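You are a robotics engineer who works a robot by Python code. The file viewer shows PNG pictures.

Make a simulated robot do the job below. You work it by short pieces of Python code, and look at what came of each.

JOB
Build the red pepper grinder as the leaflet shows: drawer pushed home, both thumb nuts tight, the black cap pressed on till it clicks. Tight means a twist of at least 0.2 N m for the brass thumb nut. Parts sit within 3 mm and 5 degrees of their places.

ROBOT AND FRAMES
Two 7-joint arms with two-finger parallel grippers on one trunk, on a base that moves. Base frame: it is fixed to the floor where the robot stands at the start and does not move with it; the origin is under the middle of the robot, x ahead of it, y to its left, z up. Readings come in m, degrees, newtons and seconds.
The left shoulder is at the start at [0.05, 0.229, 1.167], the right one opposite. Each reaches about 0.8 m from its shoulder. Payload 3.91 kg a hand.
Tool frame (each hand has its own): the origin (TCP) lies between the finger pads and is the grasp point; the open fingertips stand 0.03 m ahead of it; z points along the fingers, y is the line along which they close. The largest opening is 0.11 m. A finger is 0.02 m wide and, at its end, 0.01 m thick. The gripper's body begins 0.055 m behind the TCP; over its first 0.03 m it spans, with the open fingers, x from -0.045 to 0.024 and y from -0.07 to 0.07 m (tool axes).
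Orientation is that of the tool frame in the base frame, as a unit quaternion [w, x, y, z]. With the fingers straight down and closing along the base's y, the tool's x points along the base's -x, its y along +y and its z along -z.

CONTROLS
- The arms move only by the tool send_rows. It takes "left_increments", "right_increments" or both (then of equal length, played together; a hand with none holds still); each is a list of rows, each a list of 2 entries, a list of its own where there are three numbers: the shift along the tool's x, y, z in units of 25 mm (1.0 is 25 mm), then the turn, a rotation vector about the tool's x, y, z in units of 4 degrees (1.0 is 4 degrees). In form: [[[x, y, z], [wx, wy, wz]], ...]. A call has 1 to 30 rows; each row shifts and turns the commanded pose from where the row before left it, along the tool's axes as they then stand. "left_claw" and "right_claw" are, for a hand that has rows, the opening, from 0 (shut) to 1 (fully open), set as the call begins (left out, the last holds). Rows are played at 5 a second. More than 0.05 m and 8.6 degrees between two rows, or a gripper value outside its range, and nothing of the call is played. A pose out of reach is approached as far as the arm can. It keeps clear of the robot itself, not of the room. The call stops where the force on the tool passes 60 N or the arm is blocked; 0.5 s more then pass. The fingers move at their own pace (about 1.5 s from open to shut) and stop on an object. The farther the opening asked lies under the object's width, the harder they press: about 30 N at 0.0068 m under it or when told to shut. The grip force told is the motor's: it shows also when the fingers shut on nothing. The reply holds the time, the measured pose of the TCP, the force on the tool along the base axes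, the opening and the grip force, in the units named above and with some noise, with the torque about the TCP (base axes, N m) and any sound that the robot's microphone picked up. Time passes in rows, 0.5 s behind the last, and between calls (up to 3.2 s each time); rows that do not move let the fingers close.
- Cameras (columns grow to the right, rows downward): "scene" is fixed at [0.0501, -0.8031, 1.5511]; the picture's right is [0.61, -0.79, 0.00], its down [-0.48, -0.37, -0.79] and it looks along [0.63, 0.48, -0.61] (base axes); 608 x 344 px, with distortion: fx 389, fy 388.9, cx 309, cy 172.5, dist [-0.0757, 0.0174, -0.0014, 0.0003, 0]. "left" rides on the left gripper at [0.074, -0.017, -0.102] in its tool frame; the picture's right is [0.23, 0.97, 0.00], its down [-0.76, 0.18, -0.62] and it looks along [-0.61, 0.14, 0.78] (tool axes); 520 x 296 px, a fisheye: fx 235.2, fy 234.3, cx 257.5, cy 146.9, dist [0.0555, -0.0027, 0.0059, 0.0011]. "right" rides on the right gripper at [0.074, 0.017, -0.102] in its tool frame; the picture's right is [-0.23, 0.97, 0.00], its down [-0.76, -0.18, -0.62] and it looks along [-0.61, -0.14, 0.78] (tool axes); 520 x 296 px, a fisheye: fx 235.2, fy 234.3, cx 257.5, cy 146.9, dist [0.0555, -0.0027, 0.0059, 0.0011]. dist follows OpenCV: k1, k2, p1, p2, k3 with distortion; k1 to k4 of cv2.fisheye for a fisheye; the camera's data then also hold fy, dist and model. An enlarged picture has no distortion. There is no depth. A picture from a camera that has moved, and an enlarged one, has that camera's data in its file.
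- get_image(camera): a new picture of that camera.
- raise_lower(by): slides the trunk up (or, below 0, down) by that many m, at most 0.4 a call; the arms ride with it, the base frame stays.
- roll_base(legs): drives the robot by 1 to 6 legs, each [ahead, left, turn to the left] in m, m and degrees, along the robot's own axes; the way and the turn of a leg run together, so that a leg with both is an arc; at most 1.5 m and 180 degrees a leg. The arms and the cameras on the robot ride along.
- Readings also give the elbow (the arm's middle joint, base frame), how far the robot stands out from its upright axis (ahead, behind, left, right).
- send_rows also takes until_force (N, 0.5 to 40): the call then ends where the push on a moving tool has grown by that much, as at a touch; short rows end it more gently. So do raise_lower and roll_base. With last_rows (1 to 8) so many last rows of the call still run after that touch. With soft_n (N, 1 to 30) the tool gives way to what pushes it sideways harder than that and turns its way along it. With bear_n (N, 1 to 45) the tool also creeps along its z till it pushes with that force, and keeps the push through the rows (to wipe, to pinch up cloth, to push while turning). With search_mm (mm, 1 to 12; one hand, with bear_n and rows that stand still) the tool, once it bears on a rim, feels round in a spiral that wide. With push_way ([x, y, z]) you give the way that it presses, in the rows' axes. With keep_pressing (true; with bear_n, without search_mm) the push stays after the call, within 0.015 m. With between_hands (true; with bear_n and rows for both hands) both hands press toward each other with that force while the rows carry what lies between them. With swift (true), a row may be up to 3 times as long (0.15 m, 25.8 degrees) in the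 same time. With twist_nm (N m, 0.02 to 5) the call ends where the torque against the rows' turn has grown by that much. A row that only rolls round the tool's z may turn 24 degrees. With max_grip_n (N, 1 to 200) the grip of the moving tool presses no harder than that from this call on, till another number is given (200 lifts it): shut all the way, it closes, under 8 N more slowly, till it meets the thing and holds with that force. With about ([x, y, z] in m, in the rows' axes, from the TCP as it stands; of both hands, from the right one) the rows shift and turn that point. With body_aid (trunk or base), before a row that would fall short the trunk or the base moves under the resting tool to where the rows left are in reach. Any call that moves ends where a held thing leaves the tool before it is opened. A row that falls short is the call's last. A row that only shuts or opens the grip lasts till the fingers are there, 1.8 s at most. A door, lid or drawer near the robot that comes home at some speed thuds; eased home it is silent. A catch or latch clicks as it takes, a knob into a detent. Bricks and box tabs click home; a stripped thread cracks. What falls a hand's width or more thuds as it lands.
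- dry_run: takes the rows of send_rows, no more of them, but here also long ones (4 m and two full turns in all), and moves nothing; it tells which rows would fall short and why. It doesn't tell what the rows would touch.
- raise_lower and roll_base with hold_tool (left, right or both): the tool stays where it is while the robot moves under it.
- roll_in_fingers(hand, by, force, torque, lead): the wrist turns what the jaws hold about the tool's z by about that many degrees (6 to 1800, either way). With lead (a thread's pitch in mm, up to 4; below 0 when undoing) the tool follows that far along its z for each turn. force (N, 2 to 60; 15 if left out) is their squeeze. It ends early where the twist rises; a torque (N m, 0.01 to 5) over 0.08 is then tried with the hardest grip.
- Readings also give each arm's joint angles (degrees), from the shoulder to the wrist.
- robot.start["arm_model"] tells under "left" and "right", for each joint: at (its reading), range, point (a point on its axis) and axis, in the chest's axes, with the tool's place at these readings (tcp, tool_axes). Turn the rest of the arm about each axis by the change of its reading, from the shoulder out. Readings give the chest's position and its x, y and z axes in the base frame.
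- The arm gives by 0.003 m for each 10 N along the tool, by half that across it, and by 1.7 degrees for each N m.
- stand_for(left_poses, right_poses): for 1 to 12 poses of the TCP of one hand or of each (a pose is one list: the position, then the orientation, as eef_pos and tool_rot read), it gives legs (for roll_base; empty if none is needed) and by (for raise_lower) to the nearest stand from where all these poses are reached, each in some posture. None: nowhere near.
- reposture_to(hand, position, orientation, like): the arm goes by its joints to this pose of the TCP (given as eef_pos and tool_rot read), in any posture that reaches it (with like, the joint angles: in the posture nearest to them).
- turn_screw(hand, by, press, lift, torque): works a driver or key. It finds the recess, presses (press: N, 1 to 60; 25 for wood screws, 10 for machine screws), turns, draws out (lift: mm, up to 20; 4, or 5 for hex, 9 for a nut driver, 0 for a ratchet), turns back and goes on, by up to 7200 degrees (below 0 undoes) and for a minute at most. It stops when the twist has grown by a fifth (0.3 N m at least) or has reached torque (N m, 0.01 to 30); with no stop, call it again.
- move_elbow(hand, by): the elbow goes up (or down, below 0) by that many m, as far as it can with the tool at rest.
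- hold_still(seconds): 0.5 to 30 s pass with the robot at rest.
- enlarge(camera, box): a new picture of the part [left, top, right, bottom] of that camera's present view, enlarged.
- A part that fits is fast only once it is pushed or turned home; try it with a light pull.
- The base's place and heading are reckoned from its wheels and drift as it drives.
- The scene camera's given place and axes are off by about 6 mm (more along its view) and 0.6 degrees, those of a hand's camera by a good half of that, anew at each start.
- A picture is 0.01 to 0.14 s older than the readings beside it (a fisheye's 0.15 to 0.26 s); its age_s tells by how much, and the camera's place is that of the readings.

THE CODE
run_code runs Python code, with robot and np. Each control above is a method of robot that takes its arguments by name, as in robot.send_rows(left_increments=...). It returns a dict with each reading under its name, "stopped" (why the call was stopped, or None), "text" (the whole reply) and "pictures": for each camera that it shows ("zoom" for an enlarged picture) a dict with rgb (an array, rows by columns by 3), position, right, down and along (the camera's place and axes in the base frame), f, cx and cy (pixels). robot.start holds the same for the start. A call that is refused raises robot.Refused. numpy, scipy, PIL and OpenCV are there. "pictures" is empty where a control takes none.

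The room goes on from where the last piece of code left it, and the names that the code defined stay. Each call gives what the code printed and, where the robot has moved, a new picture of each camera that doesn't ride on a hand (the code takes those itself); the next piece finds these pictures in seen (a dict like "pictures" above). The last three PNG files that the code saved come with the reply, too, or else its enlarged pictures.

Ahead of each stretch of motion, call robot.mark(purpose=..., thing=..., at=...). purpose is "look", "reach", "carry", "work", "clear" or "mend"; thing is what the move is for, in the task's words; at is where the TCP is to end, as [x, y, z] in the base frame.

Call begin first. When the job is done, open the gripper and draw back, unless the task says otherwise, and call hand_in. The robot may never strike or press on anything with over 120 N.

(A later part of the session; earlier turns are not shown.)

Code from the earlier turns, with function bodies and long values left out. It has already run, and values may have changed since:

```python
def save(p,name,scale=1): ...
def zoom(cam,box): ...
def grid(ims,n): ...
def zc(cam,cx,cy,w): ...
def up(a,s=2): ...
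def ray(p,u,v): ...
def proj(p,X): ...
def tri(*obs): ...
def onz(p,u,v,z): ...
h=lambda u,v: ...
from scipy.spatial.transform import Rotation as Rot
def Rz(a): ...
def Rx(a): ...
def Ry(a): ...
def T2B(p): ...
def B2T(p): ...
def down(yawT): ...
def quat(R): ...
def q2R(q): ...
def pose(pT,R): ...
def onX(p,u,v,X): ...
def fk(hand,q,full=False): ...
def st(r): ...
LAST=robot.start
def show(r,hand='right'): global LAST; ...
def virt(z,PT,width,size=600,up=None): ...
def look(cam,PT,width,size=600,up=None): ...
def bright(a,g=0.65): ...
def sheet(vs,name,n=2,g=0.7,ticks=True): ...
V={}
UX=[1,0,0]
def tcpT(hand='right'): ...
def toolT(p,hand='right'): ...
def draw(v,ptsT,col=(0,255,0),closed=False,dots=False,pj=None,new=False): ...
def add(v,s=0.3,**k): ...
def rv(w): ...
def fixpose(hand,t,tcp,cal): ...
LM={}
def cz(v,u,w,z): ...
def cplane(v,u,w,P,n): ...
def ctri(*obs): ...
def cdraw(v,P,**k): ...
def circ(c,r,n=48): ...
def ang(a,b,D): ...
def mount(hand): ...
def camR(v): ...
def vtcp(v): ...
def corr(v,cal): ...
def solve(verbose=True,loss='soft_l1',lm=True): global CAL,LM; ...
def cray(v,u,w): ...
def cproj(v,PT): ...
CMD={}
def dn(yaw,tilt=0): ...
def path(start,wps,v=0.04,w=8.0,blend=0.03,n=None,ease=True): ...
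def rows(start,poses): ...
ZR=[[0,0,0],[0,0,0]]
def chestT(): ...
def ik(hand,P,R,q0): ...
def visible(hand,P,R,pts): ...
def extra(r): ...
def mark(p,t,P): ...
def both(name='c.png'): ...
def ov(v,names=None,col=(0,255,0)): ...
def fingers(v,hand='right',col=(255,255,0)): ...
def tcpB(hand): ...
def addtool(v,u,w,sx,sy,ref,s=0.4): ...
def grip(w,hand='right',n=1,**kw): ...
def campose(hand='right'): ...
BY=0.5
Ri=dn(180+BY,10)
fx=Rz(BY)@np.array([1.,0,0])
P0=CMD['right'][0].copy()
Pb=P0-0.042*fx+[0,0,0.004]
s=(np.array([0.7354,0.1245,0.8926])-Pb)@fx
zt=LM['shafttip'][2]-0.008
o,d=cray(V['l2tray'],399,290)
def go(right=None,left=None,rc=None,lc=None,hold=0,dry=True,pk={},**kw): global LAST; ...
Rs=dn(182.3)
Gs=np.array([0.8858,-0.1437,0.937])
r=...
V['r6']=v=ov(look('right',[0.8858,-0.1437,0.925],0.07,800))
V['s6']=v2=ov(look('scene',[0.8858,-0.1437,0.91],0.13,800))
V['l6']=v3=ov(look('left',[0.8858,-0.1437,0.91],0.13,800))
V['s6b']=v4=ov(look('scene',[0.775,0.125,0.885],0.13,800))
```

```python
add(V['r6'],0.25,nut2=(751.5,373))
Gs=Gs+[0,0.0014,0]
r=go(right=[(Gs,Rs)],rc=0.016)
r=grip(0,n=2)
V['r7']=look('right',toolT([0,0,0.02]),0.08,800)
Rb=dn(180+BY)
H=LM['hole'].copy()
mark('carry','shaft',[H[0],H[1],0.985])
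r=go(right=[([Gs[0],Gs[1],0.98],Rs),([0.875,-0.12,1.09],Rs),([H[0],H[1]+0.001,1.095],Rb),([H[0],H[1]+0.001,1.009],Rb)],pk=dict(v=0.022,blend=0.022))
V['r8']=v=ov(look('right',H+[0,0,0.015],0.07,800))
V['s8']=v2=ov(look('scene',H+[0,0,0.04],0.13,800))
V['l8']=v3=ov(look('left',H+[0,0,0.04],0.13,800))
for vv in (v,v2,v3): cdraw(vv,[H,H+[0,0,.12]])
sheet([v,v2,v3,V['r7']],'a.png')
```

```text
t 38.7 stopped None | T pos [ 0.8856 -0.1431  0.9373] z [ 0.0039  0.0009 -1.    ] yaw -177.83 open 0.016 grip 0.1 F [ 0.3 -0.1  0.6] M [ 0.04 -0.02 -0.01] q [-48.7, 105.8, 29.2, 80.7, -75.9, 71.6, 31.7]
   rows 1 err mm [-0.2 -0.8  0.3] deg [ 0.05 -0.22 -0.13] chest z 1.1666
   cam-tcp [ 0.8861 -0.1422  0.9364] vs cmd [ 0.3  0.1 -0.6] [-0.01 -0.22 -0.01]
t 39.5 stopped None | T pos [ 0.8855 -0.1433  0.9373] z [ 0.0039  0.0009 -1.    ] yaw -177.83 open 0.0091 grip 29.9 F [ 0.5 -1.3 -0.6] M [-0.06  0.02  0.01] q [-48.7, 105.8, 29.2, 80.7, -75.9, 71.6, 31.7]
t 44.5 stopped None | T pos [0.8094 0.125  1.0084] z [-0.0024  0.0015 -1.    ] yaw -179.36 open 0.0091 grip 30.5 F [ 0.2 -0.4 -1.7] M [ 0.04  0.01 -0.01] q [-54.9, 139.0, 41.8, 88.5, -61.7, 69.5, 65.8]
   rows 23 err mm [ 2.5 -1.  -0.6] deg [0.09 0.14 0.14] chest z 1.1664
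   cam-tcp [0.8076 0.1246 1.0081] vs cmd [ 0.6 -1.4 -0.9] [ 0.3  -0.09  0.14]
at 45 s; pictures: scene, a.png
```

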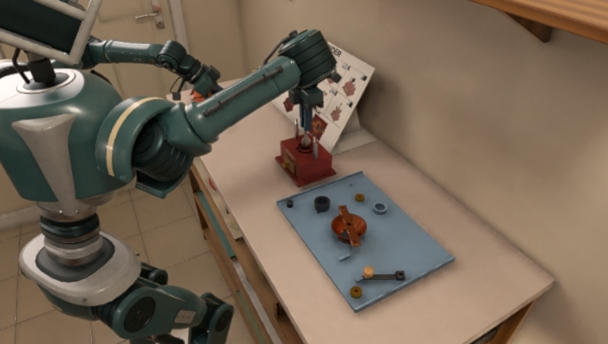

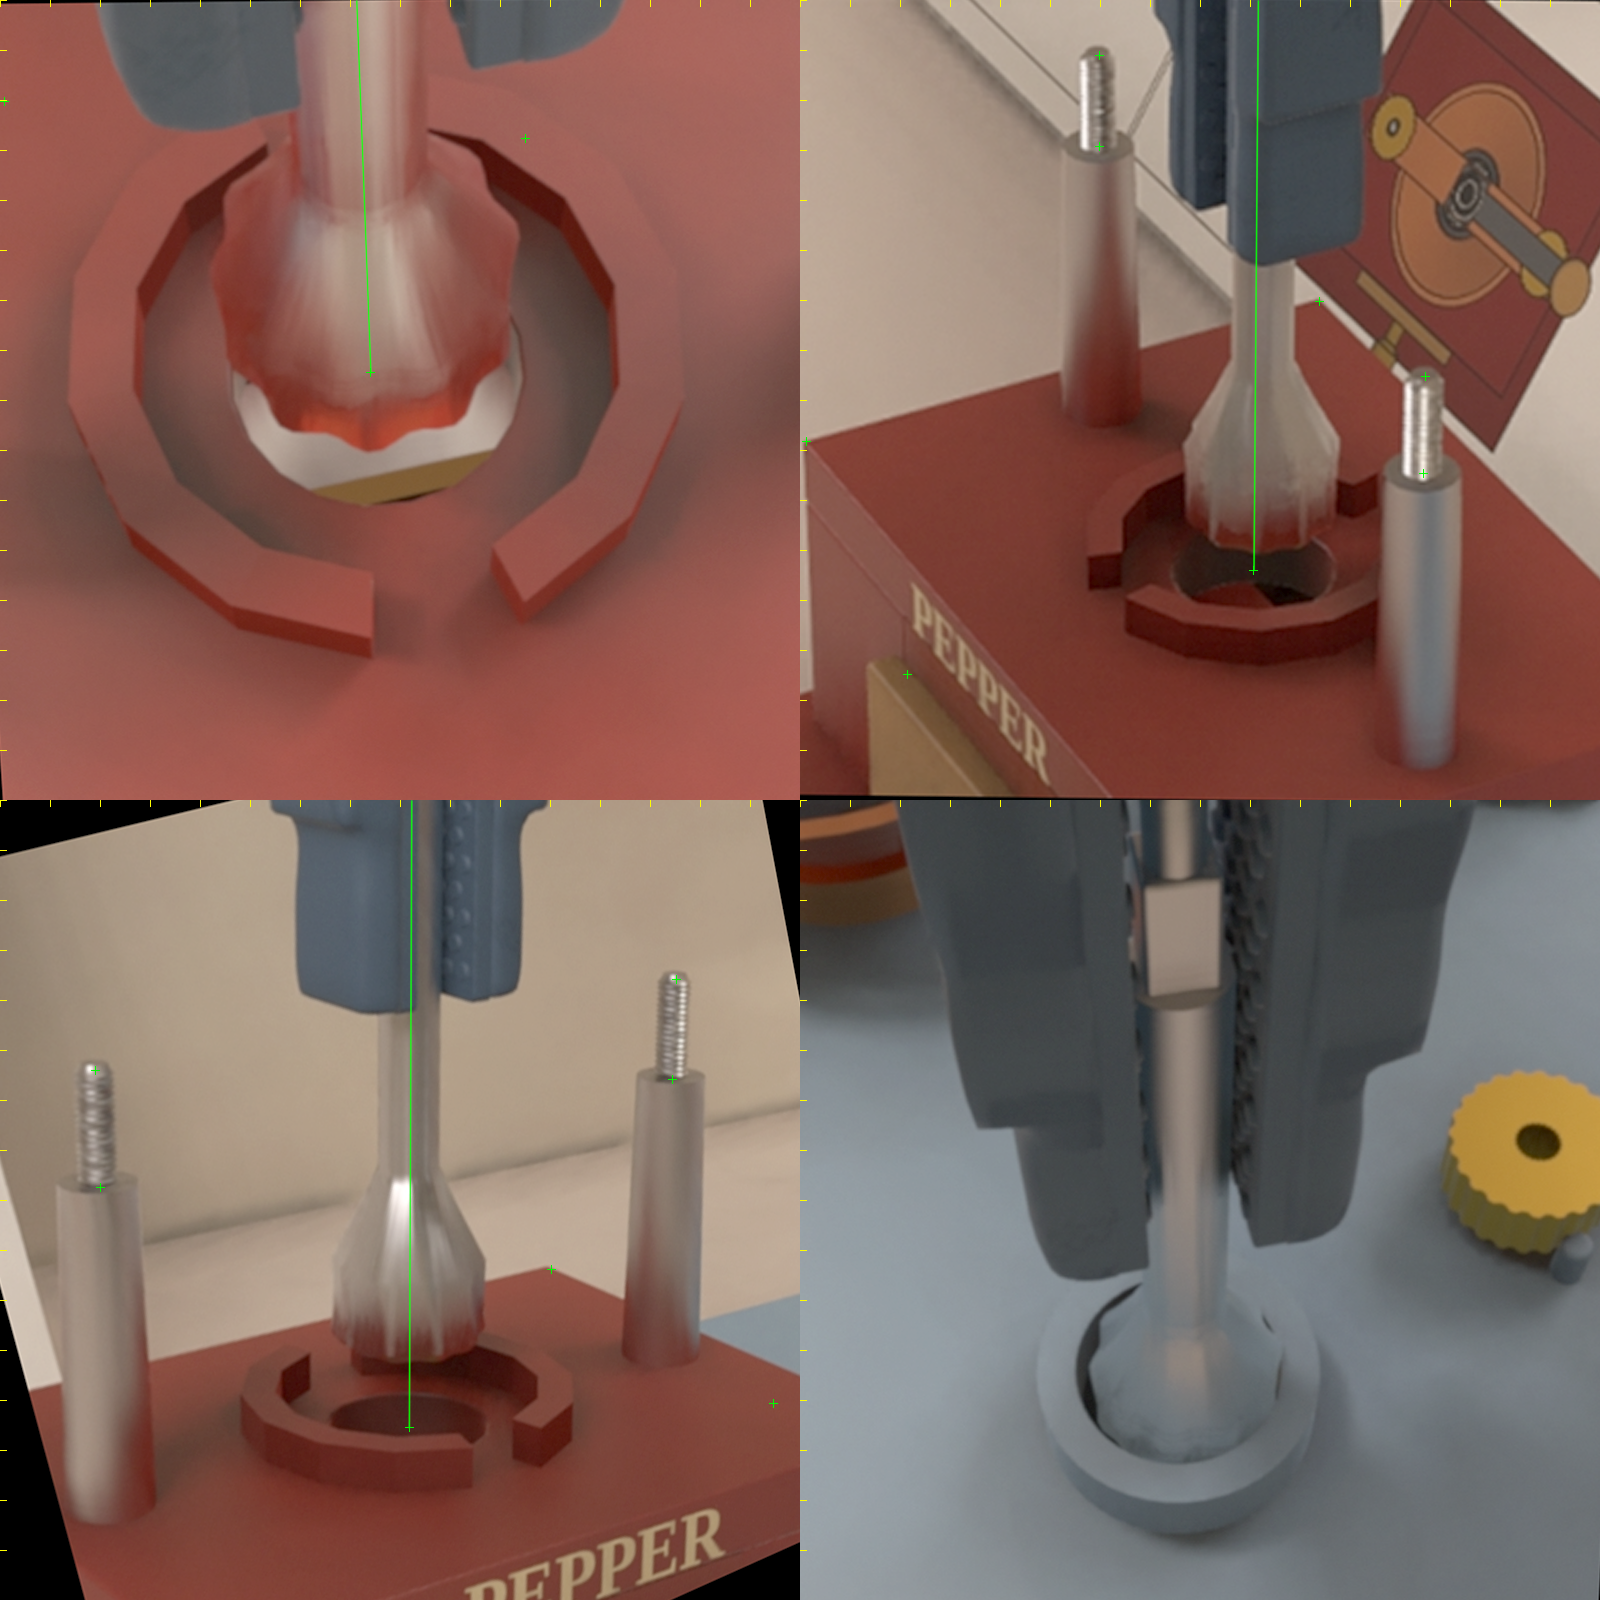

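```python
P0=CMD['right'][0]+[-0.0006,0.0006,0]
r=go(right=[(P0+[0,0,-0.005],Rb),(P0+[0,0,-0.034],Rb)],pk=dict(v=0.002),until_force=3)
V['r9']=v=ov(look('right',H+[0,0,0.005],0.07,800))
V['s9']=v2=ov(look('scene',H+[0,0,0.04],0.13,800))
V['l9']=v3=ov(look('left',H+[0,0,0.04],0.13,800))
for vv in (v,v2,v3): cdraw(vv,[H,H+[0,0,.12]])
sheet([v,v2,v3],'a.png')
```

```text
t 46.9 stopped stopped in row 9 (right hand): the force on the tool changed by as much as was asked; the commanded pose now lies on the row's line, as far along as the tool got | T pos [0.8074 0.1253 0.9963] z [-0.0024  0.0015 -1.    ] yaw -179.24 open 0.0091 grip 30.1 F [ 0.7 -0.1 -0.7] M [-0.06  0.03  0.04] q [-56.2, 139.5, 41.3, 88.5, -62.1, 67.8, 66.2]
   rows 19 err mm [ 1.  -1.3 21.3] deg [0.09 0.14 0.26] chest z 1.1664
   cam-tcp [0.808 0.126 0.994] vs cmd [ 1.5 -0.6 -2.3] [0.04 0.01 0.24]
   >> stopped in row 9 (right hand): the force on the tool changed by as much as was asked; the commanded pose now lies on the row's line, as far along as the tool got
at 47 s; pictures: scene, a.png
```

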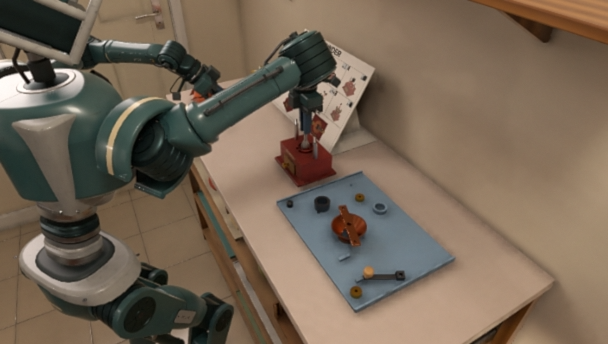

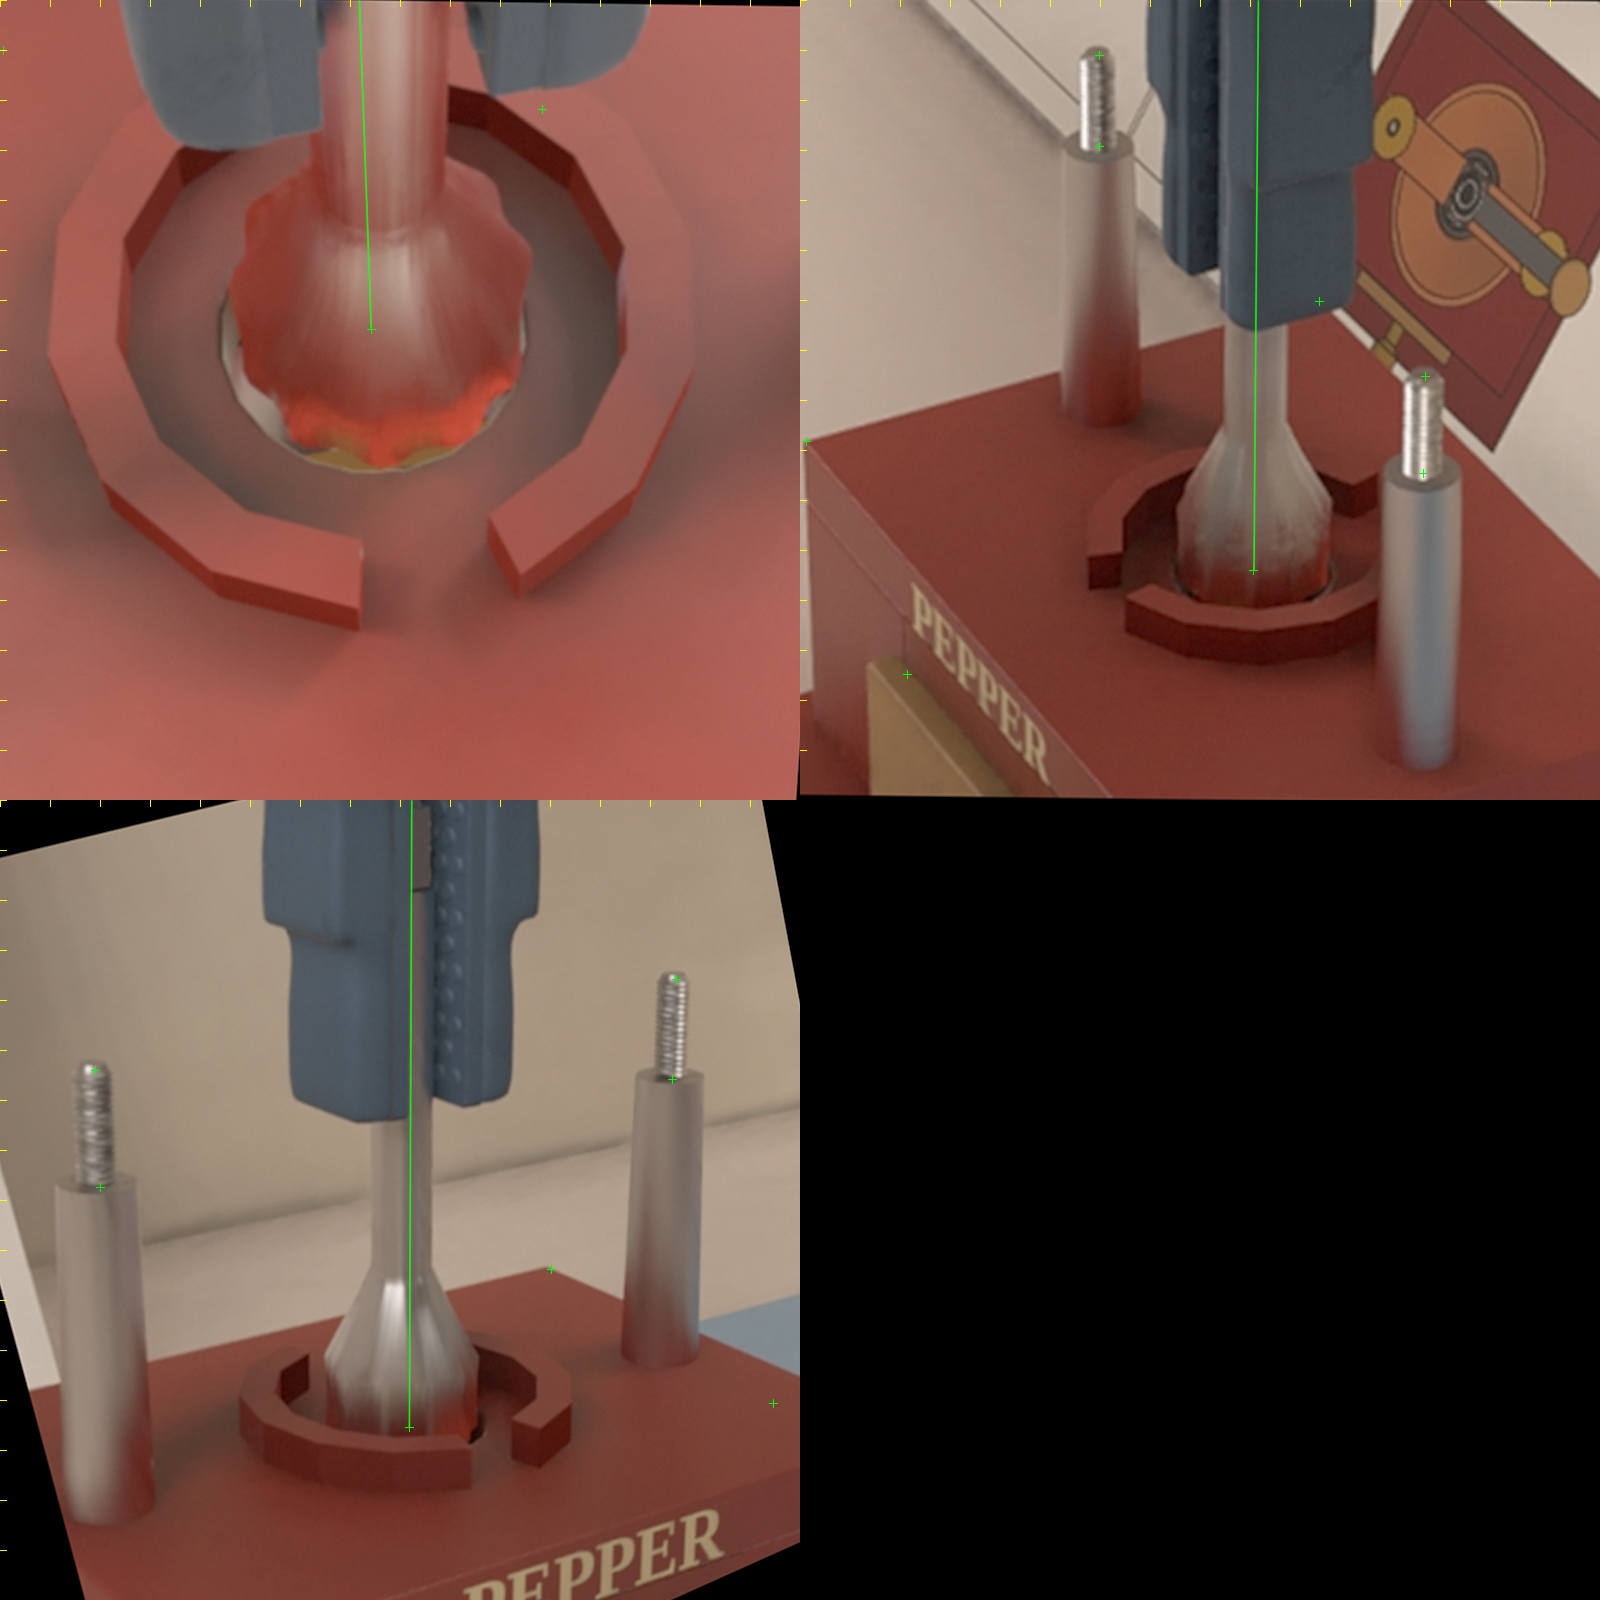

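```python
P0=CMD['right'][0]+[-0.00015,-0.00085,0]
r=go(right=[(P0+[0,0,0.0004],Rb),(P0+[0,0,-0.020],Rb)],pk=dict(v=0.0015,blend=0.0002),until_force=3)
def three(c,w=0.13,wr=0.07,cr=None,line=None,name='a.png',size=800):
    out=[]
    for cam,cc,ww in (('right',c if cr is None else cr,wr),('scene',c,w),('left',c,w)):
        try: vv=ov(look(cam,cc,ww,size))
        except robot.Refused as e: print(cam,'out of view');continue
        if line is not None: cdraw(vv,line)
        out.append(vv)
    sheet(out,name);return out
vs=three(H+[0,0,0.04],cr=H+[0,0,0.005],line=[H,H+[0,0,.12]])
```

```text
t 49.8 stopped stopped in row 12 (right hand): the force on the tool changed by as much as was asked; the commanded pose now lies on the row's line, as far along as the tool got | T pos [0.8076 0.1258 0.9849] z [-0.0004  0.002  -1.    ] yaw -179.24 open 0.0091 grip 29.9 F [-0.1  0.4 -0.6] M [-0.01  0.01  0.03] q [-57.1, 139.6, 40.7, 88.8, -62.5, 66.3, 66.4]
   rows 16 err mm [1.3 0.1 8.6] deg [0.11 0.02 0.26] chest z 1.1663
   cam-tcp [0.8079 0.1257 0.9848] vs cmd [ 1.7 -0.  -0.1] [ 0.13 -0.1   0.27]
   >> stopped in row 12 (right hand): the force on the tool changed by as much as was asked; the commanded pose now lies on the row's line, as far along as the tool got
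at 50 s; pictures: scene, a.png
```

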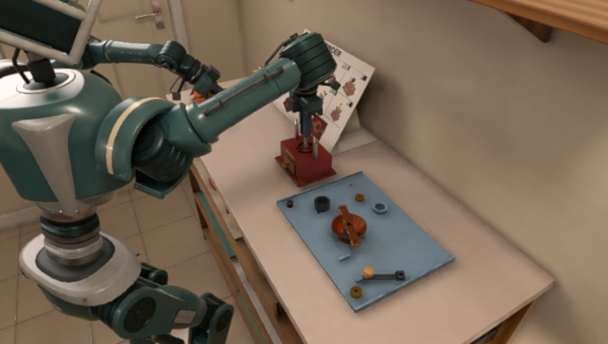

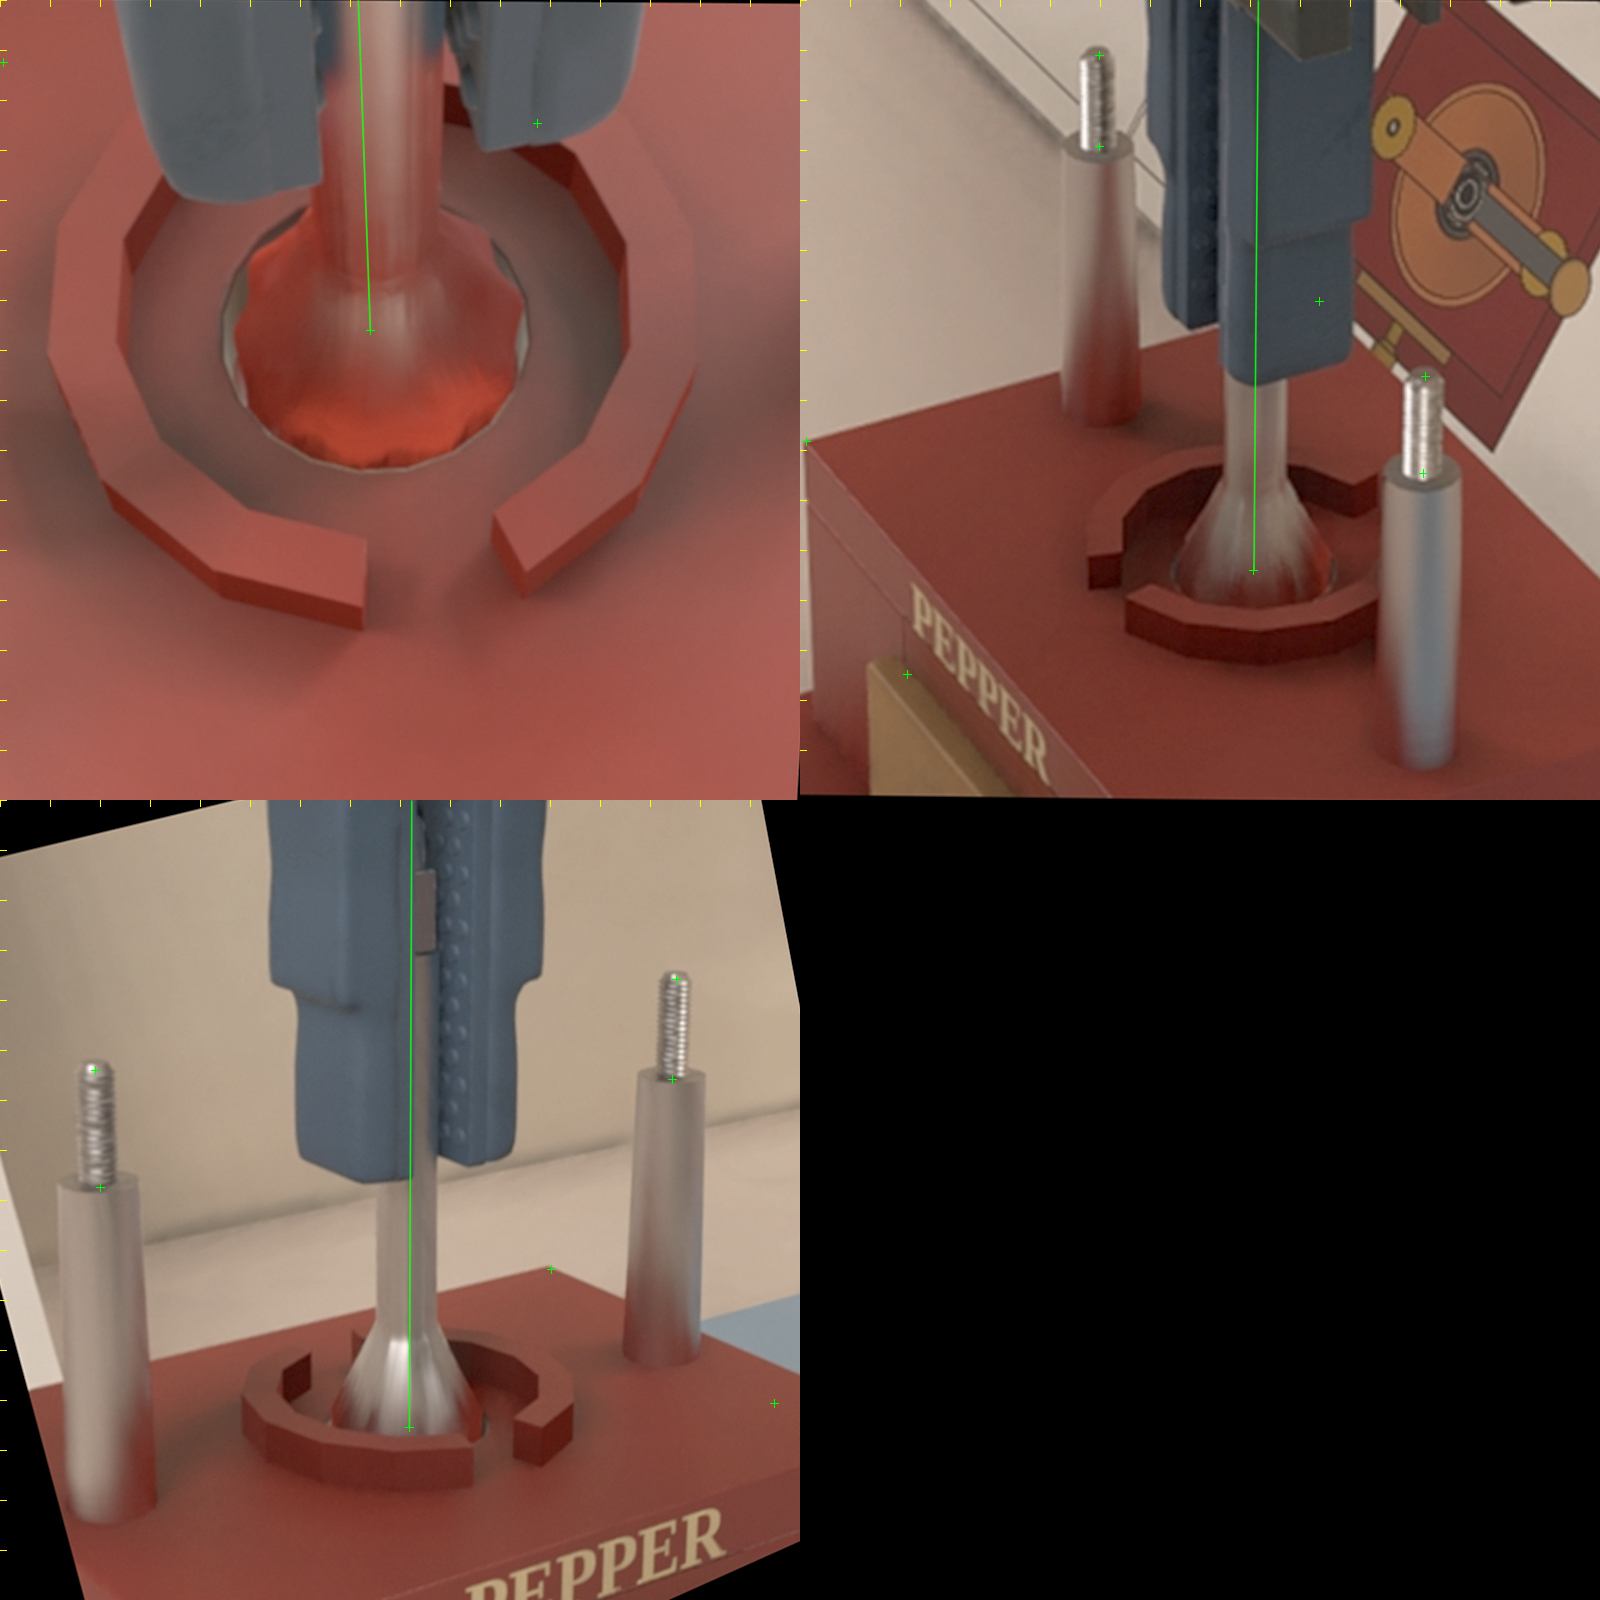

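```python
zl=0.853
a1=(cz(V['r1ring'],408,528,zl)+cz(V['r1ring'],459,489,zl))/2;a2=(cz(V['r1ring'],127,187,zl)+cz(V['r1ring'],177,149,zl))/2
b1=(cz(V['l1ring'],557,357,zl)+cz(V['l1ring'],551,394,zl))/2;b2=(cz(V['l1ring'],208,310,zl)+cz(V['l1ring'],198,344,zl))/2
az=lambda d:np.degrees(np.arctan2(d[1],d[0]))
print(a1,a2,az(a2-a1),(a1+a2)/2,az(b2-b1),(b1+b2)/2,np.linalg.norm(cz(V['r1ring'],408,528,zl)-cz(V['r1ring'],459,489,zl)))
print('ring dia',np.linalg.norm(cz(V['r1ring'],107,293,.8687)-cz(V['r1ring'],484,293,.8687)),np.linalg.norm(cz(V['r1ring'],168,293,.8687)-cz(V['r1ring'],421,293,.8687)))
w=ctri((V['r1seat'],167,465),(V['l2body'],549,517));print('wall top',w,'notch',np.linalg.norm(cz(V['r1seat'],119,371,w[0][2])-cz(V['r1seat'],193,428,w[0][2])),'inner',np.linalg.norm(cz(vs[0],118,343,w[0][2])-cz(vs[0],626,243,w[0][2])))
yr=180+(az(a2-a1)+az(b2-b1))/2
Rr=dn(yr,25)
ux=Rz(yr-180)@np.array([1.,0,0])
tip=np.array([LM['ring'][0],LM['ring'][1],0.8595])+0.003*ux
Gr=tip-0.0295*Rr[:,2];print(Gr)
BIAS=np.array([-0.0005,0.0008,0.0])
P0=CMD['right'][0]
mark('clear','shaft',P0+[0,0,0.075])
r=grip(0.03)
mark('reach','ring',Gr)
r=go(right=[(P0+[0,0,0.085],Rb),(Gr+BIAS+[0,0.02,0.15],dn(yr-5,20)),(Gr+BIAS+[0,0,0.07],Rr),(Gr+BIAS+[0,0,0.02],Rr)],rc=0.054,pk=dict(v=0.03,blend=0.025))
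vs=three(LM['ring']+[0,0,0.01],w=0.12,wr=0.09)
for vv in vs: fingers(vv)
V['l10']=ov(look('left',H+[0,0,0.055],0.13,800));cdraw(V['l10'],[H,H+[0,0,.12]])
sheet(vs+[V['l10']],'a.png')
```

```text
[ 0.7372 -0.0789  0.853 ] [ 0.7787 -0.0461  0.853 ] 38.37205574662633 [ 0.7579 -0.0625  0.853 ] 39.37189137685593 [ 0.7581 -0.0631  0.853 ] 0.007573559526126357
ring dia 0.0423880874706919 0.028445350131154828
wall top (array([0.7863, 0.1238, 0.908 ]), [3.17, 3.17]) notch 0.011315134396955485 inner 0.04606880779257747
[ 0.7504 -0.0683  0.8862]
t 50.6 stopped None | T pos [0.8076 0.1258 0.9849] z [-0.0004  0.002  -1.    ] yaw -179.24 open 0.0303 grip 0.0 F [-0.6  0.3  0.4] M [ 0.03  0.   -0.01] q [-57.1, 139.6, 40.7, 88.9, -62.5, 66.3, 66.4]
t 53.9 stopped None | T pos [ 0.7512 -0.0692  0.9063] z [ 0.3288  0.2641 -0.9067] yaw -140.99 open 0.0542 grip 0.0 F [-0.2 -0.3 -0.3] M [ 0.01  0.   -0.01] q [-29.9, 58.0, 28.7, 127.7, -121.8, 78.2, 15.2]
   rows 14 err mm [ 1.3 -1.7  0.1] deg [-0.12 -0.02  0.13] chest z 1.1661
   cam-tcp [ 0.7511 -0.069   0.9062] vs cmd [ 1.2 -1.5 -0.1] [-0.04 -0.03  0.09]
at 54 s; pictures: scene, a.png
```

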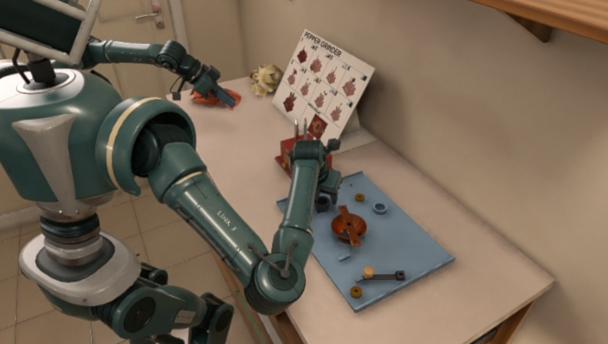

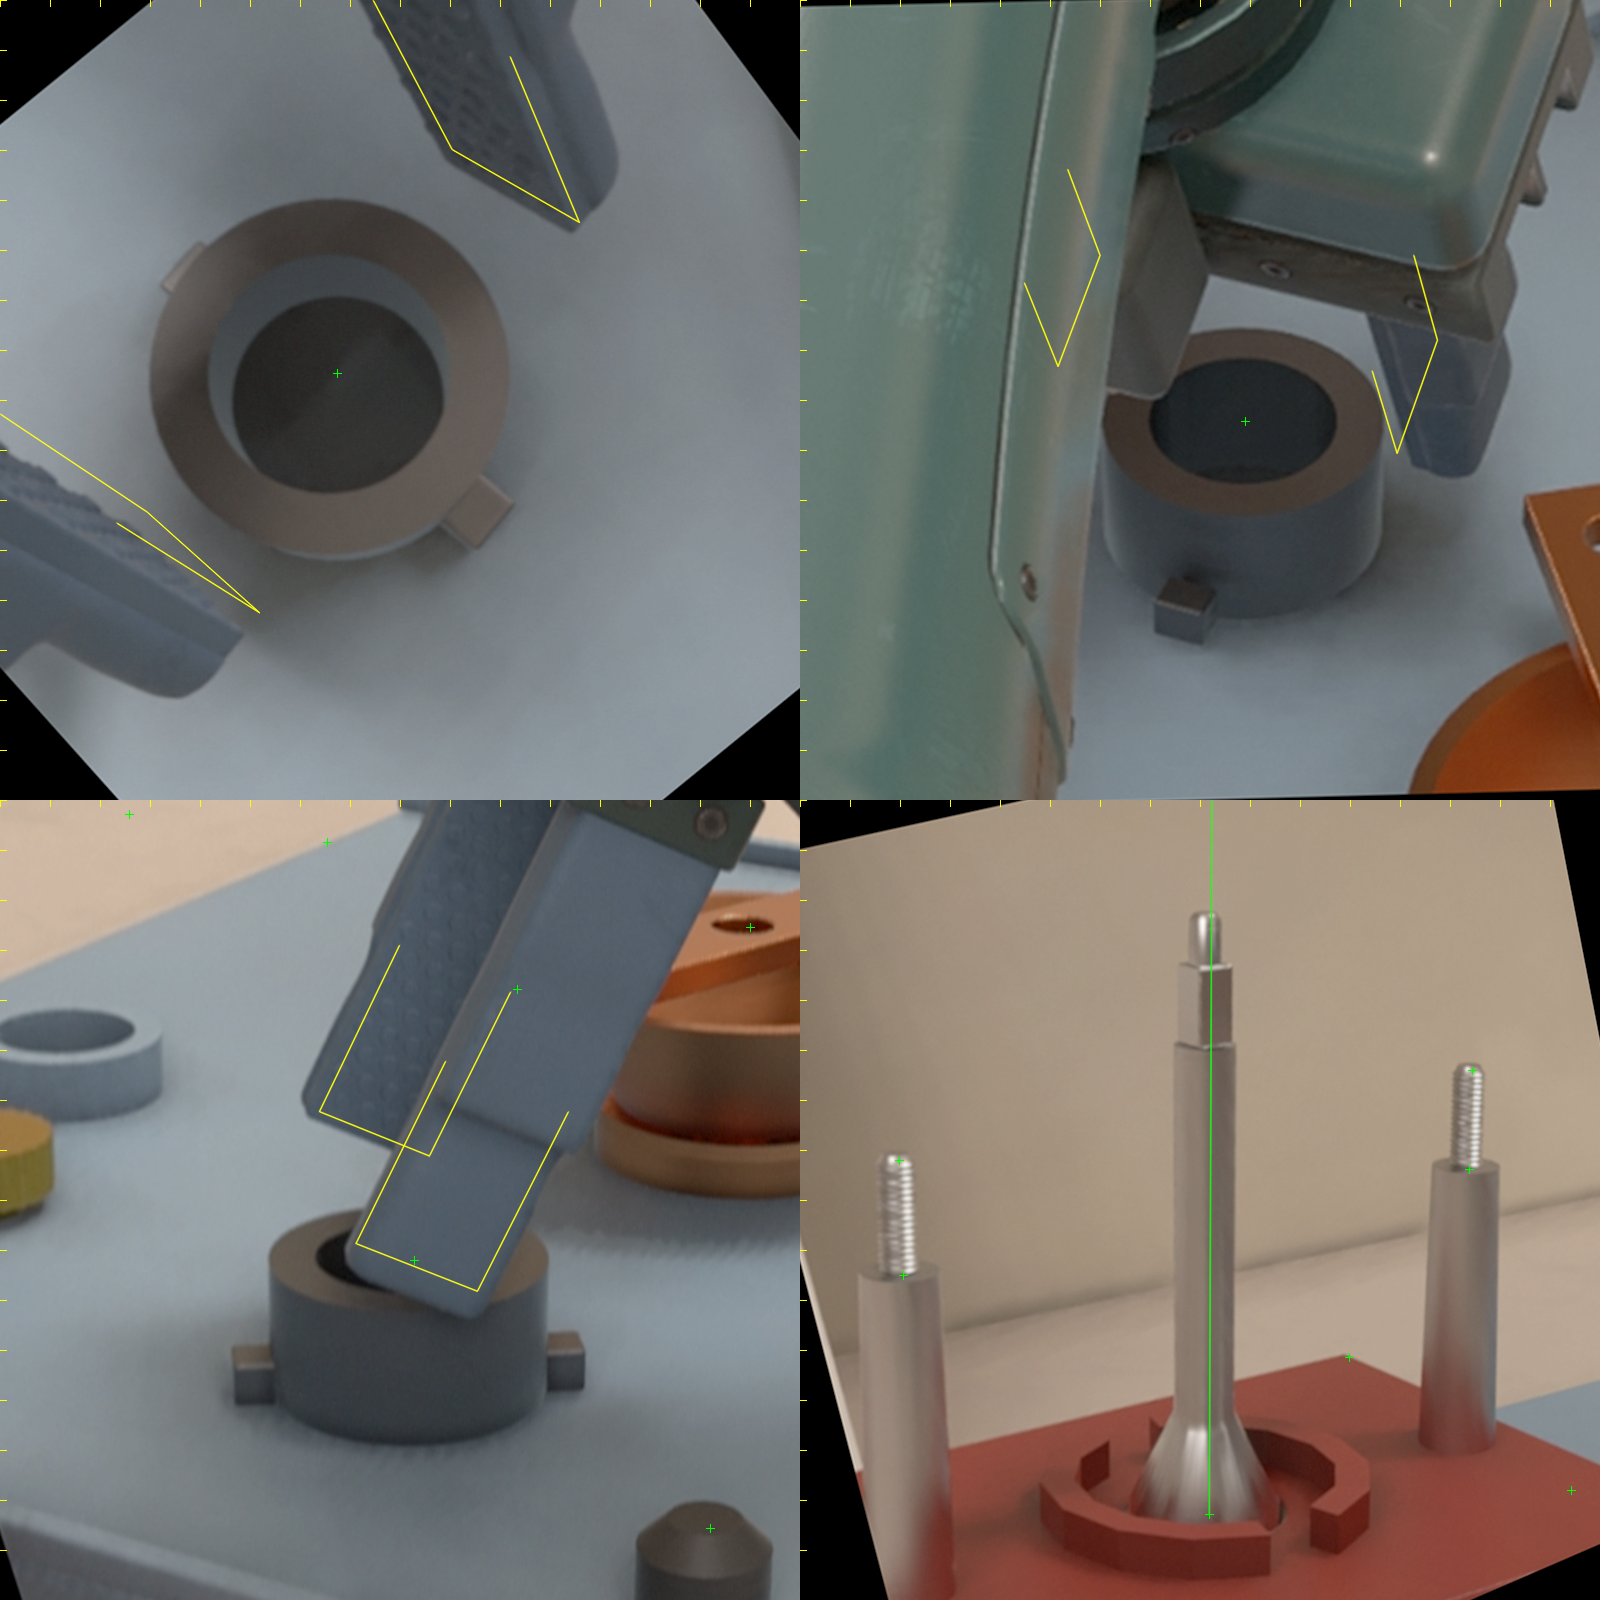

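```python
print('elbow',B2T(LAST['right_elbow']))
def vP(v): return B2T(fixpose(v['cam'],v['t'],vtcp(v),CAL)[0])
add(vs[0],0.25,ring=(329,373))
rel=cz(vs[0],329,373,LM['ring'][2])-vP(vs[0]);want=LM['ring']-Gr;d=rel-want;print(d)
Gr2=CMD['right'][0]+d
r=go(right=[(Gr2+[0,0,.008],Rr),(Gr2,Rr)],pk=dict(v=0.01))
r=grip(0,n=2)
V['r11']=ov(look('right',LM['ring'],0.08,800,up=UX))
Rr2=dn(180+BY,25)
off=Rz(180+BY-yr)@(Gr-LM['ring'])     # TCP relative to ring top centre
ringh=0.0217
def ringP(zb): return np.array([H[0],H[1],zb+ringh])+off+[-0.0008,0.0008,0]
mark('carry','ring',ringP(H[2]))
r=go(right=[(Gr2+[0,0,0.06],Rr),(ringP(1.035)+[-0.02,-0.11,0],dn(195,25)),(ringP(1.035),Rr2),(ringP(1.013),Rr2)],pk=dict(v=0.022,blend=0.025))
print('elbow',B2T(LAST['right_elbow']))
vs=three(np.array([H[0],H[1],1.01]),w=0.1,wr=0.08,cr=[H[0],H[1],1.03],line=[H,H+[0,0,.14]])
cdraw(vs[0],circ([H[0],H[1],1.013+ringh],0.0212))
sheet(vs+[V['r11']],'a.png')
```

```text
elbow [ 0.5028 -0.3476  1.021 ]
[-0.0009 -0.0002 -0.0199]
t 54.8 stopped None | T pos [ 0.7509 -0.0684  0.8868] z [ 0.3288  0.2635 -0.9069] yaw -141.12 open 0.0542 grip 0.0 F [-0.1  0.5 -0.5] M [0.01 0.   0.01] q [-30.3, 56.8, 25.8, 126.6, -124.3, 75.6, 14.8]
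   rows 3 err mm [ 1.9 -0.6  0.5] deg [-0.11  0.01  0.01] chest z 1.1661
   cam-tcp [ 0.7509 -0.0686  0.8863] vs cmd [ 1.9 -0.8  0. ] [-0.06 -0.09  0.15]
t 55.8 stopped None | T pos [ 0.7509 -0.0684  0.8871] z [ 0.3288  0.2641 -0.9067] yaw -140.99 open 0.0415 grip 29.8 F [ 0.2 -0.9 -0.2] M [0.01 0.01 0.01] q [-30.3, 56.8, 25.9, 126.6, -124.3, 75.7, 14.8]
t 59.7 stopped None | T pos [0.7971 0.1275 1.0543] z [ 0.4236  0.0069 -0.9058] yaw -179.40 open 0.0415 grip 29.4 F [ 0.3 -0.4 -1.1] M [ 0.02 -0.    0.01] q [-44.8, 137.6, 41.9, 107.8, -89.1, 67.4, 91.3]
   rows 17 err mm [0.4 1.8 2.1] deg [ 0.15 -0.06  0.1 ] chest z 1.1657
   cam-tcp [0.7976 0.128  1.0534] vs cmd [0.9 2.3 1.2] [ 0.11 -0.   -0.09]
elbow [ 0.6591 -0.1518  1.3243]
at 60 s; pictures: scene, a.png
```

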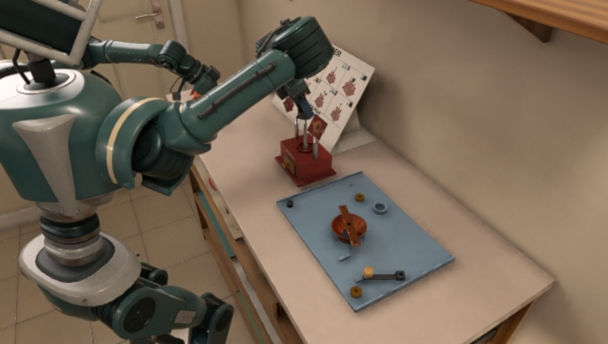

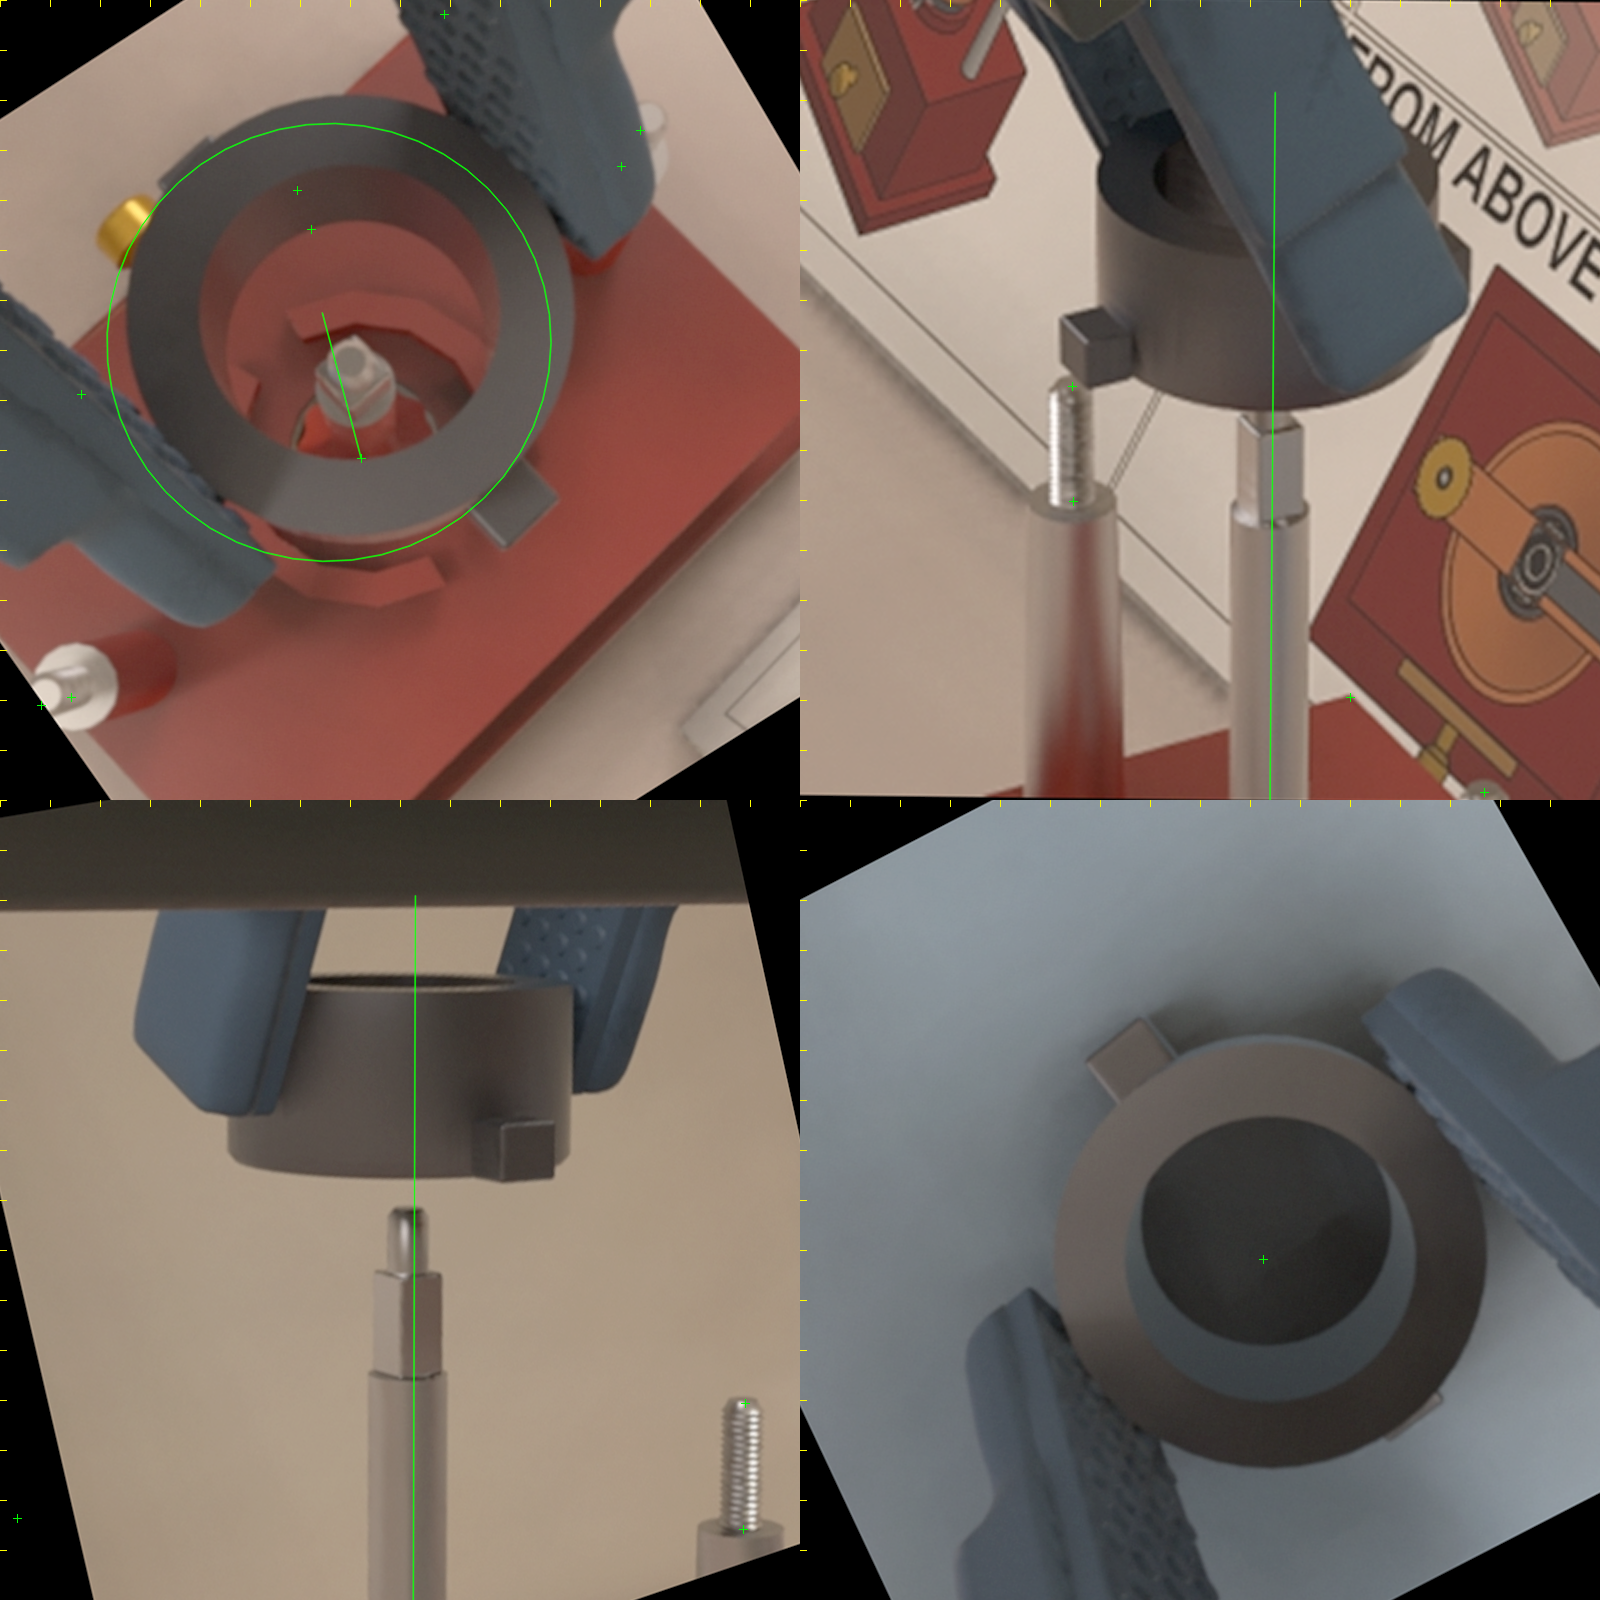

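```python
P1=ringP(0.918)+[0,-0.0016,0]
r=go(right=[(P1+[0,0,0.08],Rr2),(P1,Rr2)],pk=dict(v=0.014))
vs=three(H+[0,0,0.015],w=0.09,wr=0.08,line=[H,H+[0,0,.14]])
for vv in vs:
    cdraw(vv,circ([H[0],H[1],0.918+ringh],0.0212));cdraw(vv,circ([H[0],H[1],0.9135],0.023),col=(255,255,0))
sheet(vs,'a.png')
```

```text
t 61.6 stopped None | T pos [0.7958 0.1244 0.9583] z [ 0.4236  0.0069 -0.9058] yaw -179.40 open 0.0415 grip 30.0 F [-0.4 -0.4 -0.5] M [-0.02  0.    0.  ] q [-56.0, 139.0, 37.6, 108.9, -101.7, 58.4, 101.8]
   rows 8 err mm [-0.9  0.3  1.1] deg [ 0.15 -0.06  0.1 ] chest z 1.1666
   cam-tcp [0.7973 0.1233 0.9575] vs cmd [ 0.5 -0.8  0.3] [ 0.08 -0.05 -0.03]
at 62 s; pictures: scene, a.png
```

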